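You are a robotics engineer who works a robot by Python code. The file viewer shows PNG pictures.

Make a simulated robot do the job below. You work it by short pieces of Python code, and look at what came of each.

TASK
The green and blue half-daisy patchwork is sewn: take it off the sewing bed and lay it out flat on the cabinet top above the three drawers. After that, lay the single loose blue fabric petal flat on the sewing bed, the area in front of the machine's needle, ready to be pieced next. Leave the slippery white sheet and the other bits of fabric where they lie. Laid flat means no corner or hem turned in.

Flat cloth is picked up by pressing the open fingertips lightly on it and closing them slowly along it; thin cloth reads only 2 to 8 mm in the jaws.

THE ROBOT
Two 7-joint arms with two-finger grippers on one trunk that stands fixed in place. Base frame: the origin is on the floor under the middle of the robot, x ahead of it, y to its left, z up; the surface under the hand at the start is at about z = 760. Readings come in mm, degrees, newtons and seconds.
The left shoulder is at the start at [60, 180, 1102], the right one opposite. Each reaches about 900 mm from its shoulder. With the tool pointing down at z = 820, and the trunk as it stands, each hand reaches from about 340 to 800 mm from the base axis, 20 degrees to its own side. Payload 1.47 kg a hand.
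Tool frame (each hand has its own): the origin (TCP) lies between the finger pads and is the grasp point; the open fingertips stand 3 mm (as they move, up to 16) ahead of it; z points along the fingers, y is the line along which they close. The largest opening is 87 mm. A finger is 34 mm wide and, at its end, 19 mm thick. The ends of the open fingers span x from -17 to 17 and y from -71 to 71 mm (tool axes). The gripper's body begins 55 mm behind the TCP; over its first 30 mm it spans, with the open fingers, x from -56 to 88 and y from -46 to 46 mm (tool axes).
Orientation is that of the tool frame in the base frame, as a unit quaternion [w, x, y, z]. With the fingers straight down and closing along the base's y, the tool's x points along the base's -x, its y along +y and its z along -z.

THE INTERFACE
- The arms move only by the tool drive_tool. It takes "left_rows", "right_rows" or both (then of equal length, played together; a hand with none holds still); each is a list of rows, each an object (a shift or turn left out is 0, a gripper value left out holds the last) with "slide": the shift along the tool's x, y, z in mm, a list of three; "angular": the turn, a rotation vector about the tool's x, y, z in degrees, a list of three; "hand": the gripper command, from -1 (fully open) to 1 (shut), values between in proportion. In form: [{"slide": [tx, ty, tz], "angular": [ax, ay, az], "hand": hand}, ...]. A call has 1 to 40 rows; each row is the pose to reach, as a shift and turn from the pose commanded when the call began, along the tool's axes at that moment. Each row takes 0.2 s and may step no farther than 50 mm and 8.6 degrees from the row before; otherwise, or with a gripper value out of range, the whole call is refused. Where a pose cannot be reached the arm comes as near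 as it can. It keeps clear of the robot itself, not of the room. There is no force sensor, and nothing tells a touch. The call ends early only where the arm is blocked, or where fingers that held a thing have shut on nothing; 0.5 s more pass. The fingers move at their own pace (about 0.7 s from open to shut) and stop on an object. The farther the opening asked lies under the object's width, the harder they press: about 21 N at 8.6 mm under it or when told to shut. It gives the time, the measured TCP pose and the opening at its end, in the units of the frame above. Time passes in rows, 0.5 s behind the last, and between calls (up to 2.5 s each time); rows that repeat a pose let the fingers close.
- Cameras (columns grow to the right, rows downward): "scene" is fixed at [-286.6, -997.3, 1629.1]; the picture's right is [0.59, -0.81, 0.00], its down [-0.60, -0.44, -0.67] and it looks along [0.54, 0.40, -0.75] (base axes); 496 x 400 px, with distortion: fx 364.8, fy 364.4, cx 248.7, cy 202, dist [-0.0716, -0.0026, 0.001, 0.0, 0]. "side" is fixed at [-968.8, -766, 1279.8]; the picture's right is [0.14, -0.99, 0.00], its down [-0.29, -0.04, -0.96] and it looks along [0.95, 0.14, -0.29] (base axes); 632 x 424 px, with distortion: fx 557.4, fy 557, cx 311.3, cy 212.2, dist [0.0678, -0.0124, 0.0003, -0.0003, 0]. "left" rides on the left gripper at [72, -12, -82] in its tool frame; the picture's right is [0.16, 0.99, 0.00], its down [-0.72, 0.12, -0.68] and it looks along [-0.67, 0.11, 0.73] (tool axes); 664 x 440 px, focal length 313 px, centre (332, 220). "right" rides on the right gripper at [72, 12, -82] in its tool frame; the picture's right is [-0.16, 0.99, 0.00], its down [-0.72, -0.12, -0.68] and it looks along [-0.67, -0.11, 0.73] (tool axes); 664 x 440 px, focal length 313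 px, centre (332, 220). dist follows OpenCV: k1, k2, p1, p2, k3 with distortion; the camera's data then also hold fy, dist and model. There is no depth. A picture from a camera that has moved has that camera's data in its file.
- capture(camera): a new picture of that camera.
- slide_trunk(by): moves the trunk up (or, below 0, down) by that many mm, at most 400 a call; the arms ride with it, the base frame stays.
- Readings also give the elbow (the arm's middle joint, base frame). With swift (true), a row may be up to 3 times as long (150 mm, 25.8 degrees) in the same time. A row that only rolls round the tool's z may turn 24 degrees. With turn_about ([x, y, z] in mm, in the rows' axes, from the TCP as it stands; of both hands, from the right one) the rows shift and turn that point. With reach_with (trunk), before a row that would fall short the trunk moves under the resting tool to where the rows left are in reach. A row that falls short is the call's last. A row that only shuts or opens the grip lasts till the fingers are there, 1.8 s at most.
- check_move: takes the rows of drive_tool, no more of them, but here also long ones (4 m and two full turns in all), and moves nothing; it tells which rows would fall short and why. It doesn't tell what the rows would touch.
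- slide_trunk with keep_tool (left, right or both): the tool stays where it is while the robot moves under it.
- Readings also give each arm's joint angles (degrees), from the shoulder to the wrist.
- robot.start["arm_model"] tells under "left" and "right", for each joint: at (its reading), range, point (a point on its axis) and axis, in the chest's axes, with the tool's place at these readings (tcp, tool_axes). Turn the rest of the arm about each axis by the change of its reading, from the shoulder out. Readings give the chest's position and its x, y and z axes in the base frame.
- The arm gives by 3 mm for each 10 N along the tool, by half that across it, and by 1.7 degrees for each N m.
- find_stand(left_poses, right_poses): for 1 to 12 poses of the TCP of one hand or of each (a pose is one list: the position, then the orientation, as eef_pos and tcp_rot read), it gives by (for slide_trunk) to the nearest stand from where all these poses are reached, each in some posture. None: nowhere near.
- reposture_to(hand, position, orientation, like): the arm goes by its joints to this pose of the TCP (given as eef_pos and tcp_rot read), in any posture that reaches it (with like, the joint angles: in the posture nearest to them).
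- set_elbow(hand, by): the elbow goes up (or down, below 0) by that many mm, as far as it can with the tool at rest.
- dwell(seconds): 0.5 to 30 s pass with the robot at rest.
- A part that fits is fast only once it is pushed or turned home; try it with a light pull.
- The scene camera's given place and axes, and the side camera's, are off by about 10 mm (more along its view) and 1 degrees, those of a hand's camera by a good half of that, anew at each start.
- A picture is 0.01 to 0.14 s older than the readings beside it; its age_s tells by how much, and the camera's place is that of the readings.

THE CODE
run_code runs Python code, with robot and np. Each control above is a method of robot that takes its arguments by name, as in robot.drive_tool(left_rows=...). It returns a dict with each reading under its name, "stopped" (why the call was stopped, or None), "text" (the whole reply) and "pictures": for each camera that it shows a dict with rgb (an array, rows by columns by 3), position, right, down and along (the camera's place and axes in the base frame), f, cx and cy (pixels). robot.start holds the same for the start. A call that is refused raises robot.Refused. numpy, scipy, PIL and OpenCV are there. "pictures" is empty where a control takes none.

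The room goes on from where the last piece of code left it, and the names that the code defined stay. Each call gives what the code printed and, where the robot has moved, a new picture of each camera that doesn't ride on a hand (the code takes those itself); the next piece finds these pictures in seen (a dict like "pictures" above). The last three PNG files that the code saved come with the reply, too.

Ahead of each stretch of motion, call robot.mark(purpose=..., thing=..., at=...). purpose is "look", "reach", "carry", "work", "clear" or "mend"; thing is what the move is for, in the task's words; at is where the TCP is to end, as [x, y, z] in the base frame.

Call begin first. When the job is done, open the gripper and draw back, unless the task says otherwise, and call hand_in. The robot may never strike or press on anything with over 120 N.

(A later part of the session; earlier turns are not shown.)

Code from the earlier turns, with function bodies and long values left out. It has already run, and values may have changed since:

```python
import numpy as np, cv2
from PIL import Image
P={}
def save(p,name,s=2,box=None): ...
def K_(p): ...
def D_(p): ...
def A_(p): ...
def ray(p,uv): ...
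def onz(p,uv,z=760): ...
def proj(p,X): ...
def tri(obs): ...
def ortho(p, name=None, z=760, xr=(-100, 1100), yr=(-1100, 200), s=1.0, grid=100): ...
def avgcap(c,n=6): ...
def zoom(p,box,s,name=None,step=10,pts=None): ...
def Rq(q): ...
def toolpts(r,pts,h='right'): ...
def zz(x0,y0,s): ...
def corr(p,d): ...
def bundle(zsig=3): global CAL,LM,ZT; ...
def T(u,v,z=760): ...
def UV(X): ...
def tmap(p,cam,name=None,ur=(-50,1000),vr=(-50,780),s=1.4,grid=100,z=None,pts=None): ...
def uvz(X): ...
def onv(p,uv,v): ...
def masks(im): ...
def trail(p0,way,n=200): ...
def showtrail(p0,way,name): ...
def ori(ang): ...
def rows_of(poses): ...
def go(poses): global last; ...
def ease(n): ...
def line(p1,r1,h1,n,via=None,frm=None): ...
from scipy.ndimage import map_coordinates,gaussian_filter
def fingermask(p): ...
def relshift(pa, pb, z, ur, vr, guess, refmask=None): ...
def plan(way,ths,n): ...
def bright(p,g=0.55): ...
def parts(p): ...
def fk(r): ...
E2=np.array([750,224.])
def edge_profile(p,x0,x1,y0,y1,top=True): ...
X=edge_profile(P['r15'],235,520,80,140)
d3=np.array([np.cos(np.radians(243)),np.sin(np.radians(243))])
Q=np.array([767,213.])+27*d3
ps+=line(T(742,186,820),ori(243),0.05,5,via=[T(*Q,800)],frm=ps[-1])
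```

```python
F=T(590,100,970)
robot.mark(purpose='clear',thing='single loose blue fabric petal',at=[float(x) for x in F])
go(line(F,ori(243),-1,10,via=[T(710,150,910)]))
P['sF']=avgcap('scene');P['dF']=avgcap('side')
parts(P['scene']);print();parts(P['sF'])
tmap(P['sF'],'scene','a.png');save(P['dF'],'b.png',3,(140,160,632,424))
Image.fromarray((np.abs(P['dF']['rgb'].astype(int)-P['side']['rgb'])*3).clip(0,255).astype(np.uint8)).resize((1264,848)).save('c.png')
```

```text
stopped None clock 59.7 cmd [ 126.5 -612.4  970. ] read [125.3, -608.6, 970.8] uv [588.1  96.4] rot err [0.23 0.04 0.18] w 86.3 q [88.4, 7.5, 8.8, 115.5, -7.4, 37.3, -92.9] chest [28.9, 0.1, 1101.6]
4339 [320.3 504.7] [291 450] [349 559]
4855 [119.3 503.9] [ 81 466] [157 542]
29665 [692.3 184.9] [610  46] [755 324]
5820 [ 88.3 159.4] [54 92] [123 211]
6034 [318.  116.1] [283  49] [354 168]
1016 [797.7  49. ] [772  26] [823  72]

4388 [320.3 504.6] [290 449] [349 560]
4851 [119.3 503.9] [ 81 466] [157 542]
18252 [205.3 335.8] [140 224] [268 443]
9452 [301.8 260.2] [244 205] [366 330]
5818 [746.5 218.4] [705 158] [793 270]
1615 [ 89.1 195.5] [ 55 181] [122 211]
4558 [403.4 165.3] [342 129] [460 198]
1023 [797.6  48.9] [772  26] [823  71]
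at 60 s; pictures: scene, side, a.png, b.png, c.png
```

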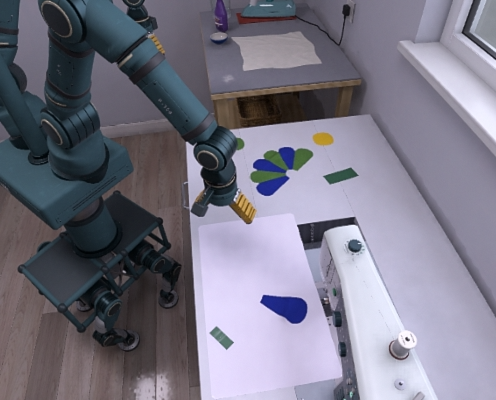

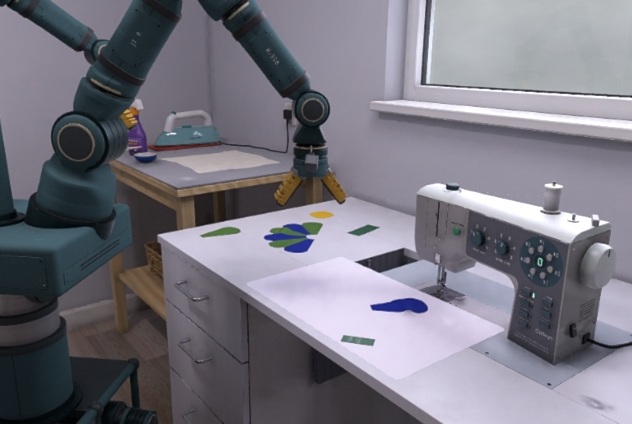

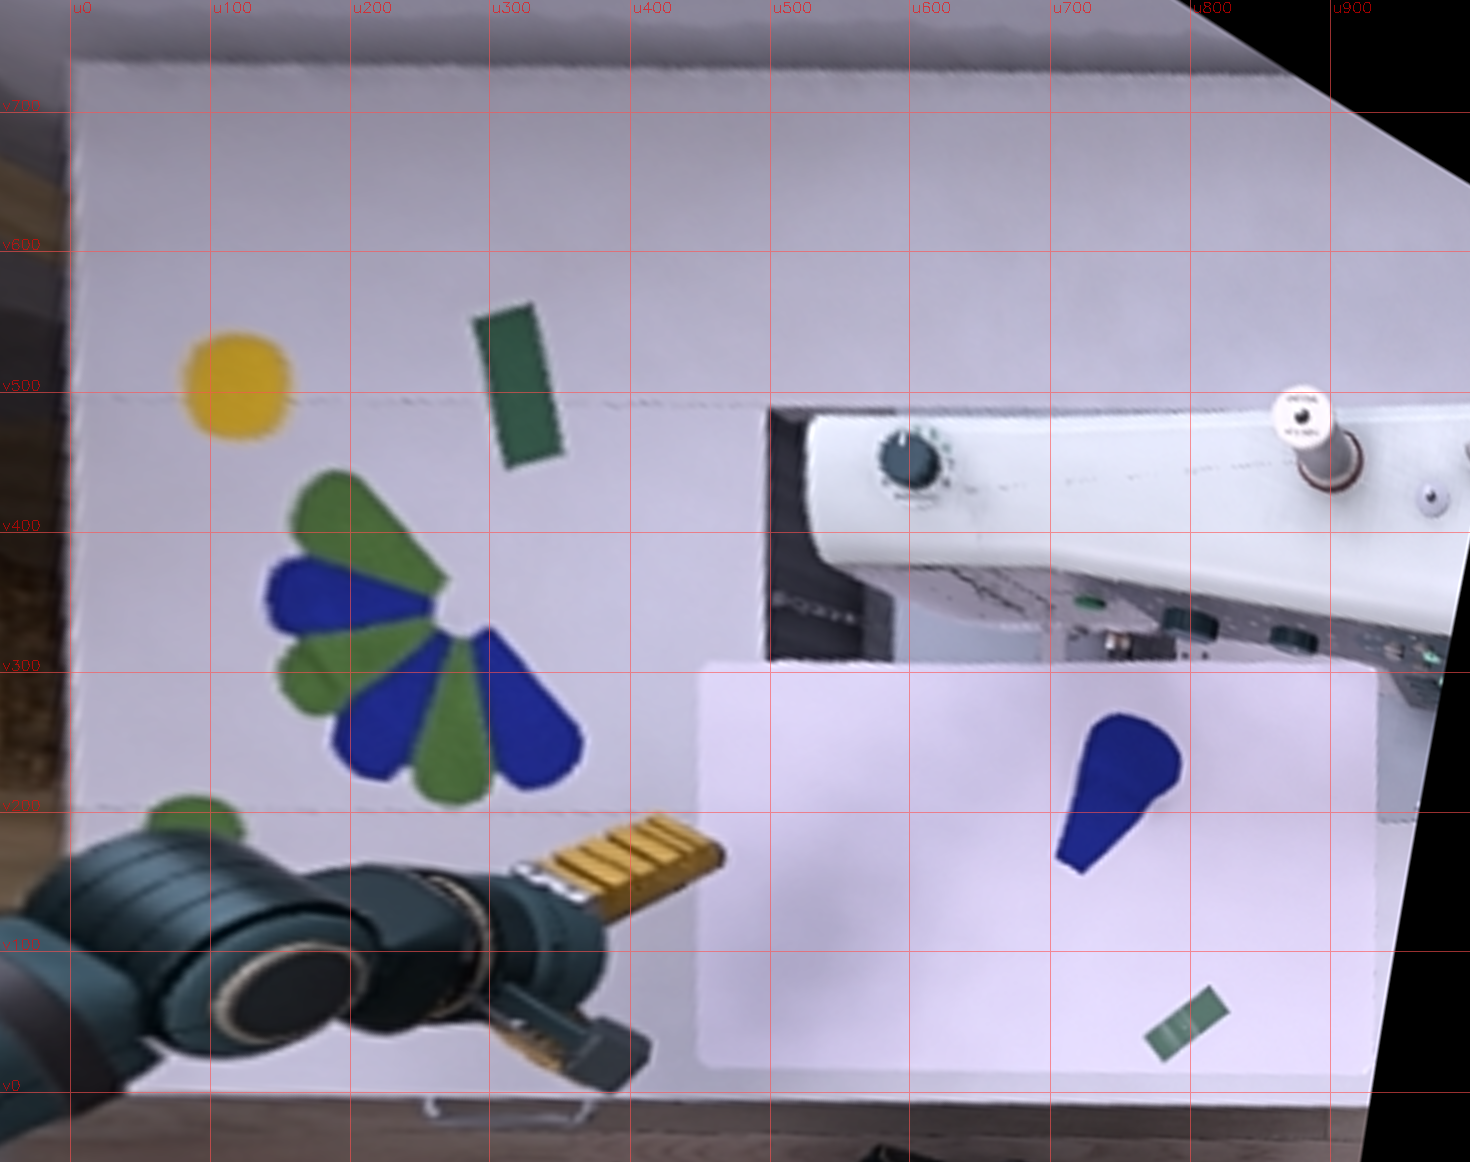

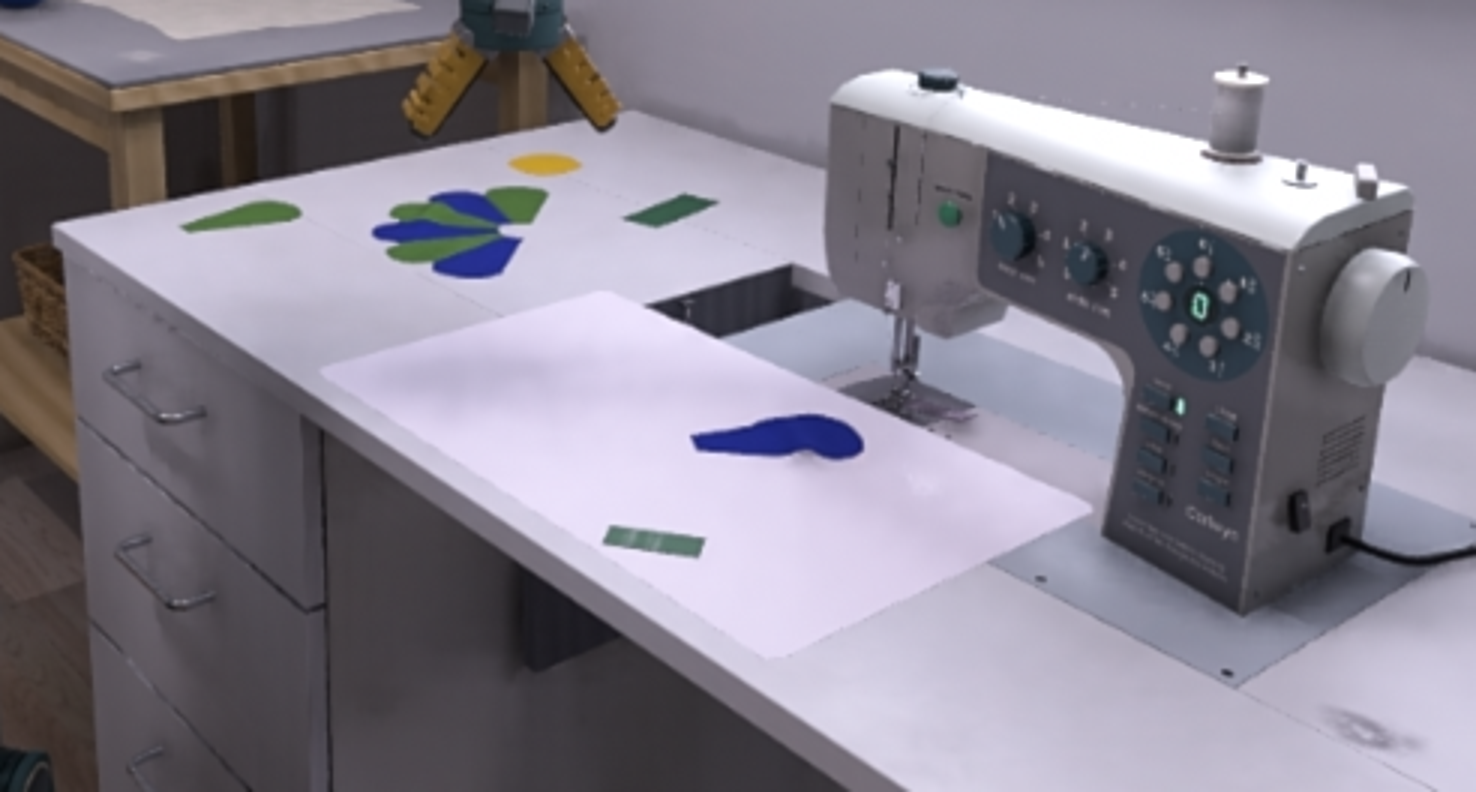

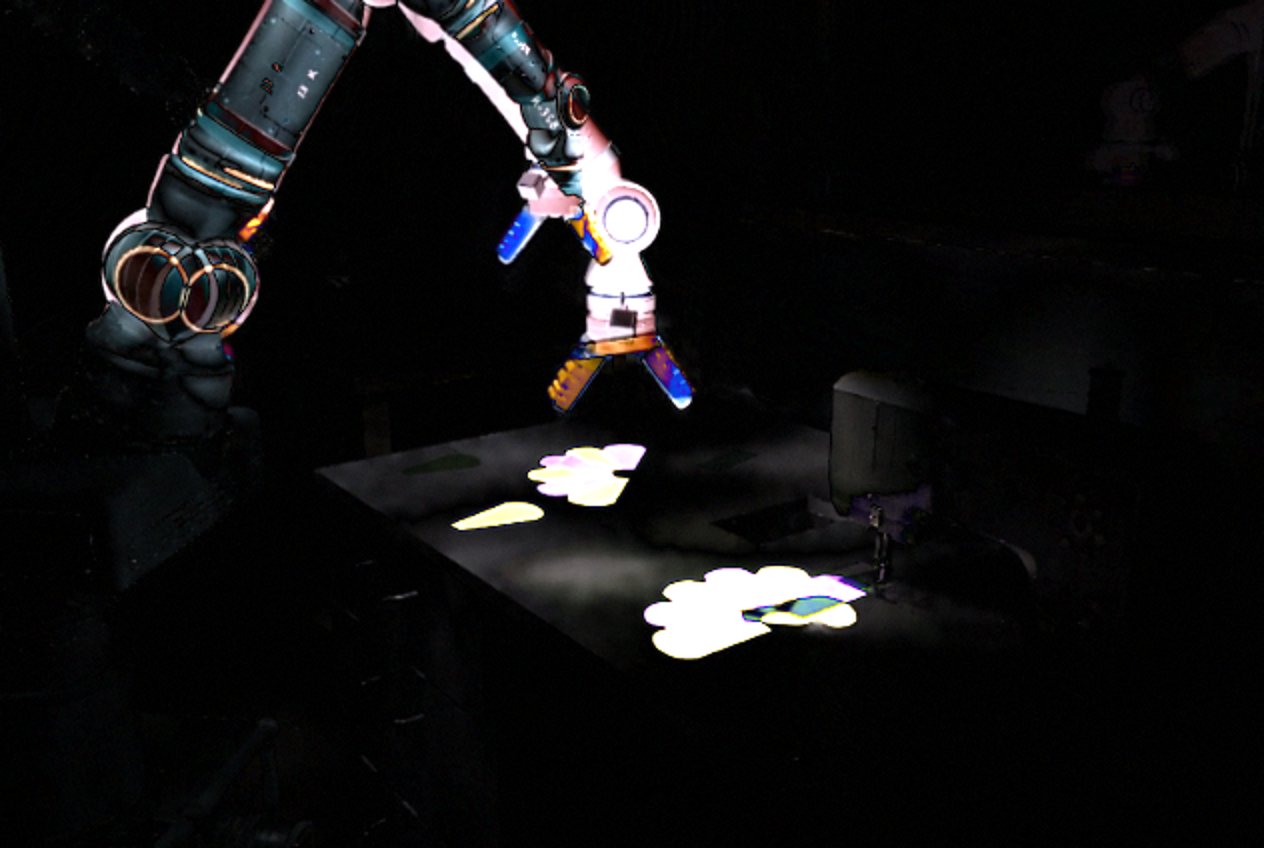

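```python
def area(p,seed,vmax=700):
    im=tmap(p,'scene',ur=(0,1000),vr=(0,700),s=1,grid=0);m=(im[...,0]<118).astype(np.uint8);m[:700-vmax]=0
    n,lab=cv2.connectedComponents(m);return int((lab==lab[700-seed[1],seed[0]]).sum())
print('patchwork',area(P['scene'],(690,200),325),area(P['sF'],(230,320)))
print('petal',area(P['scene'],(318,120)),area(P['sF'],(750,225)))
```

```text
patchwork 30105 29387
petal 6145 5876
at 60 s; pictures: none, as the robot has not moved
```

Request:
hand_in()

```text
Handed in.
```

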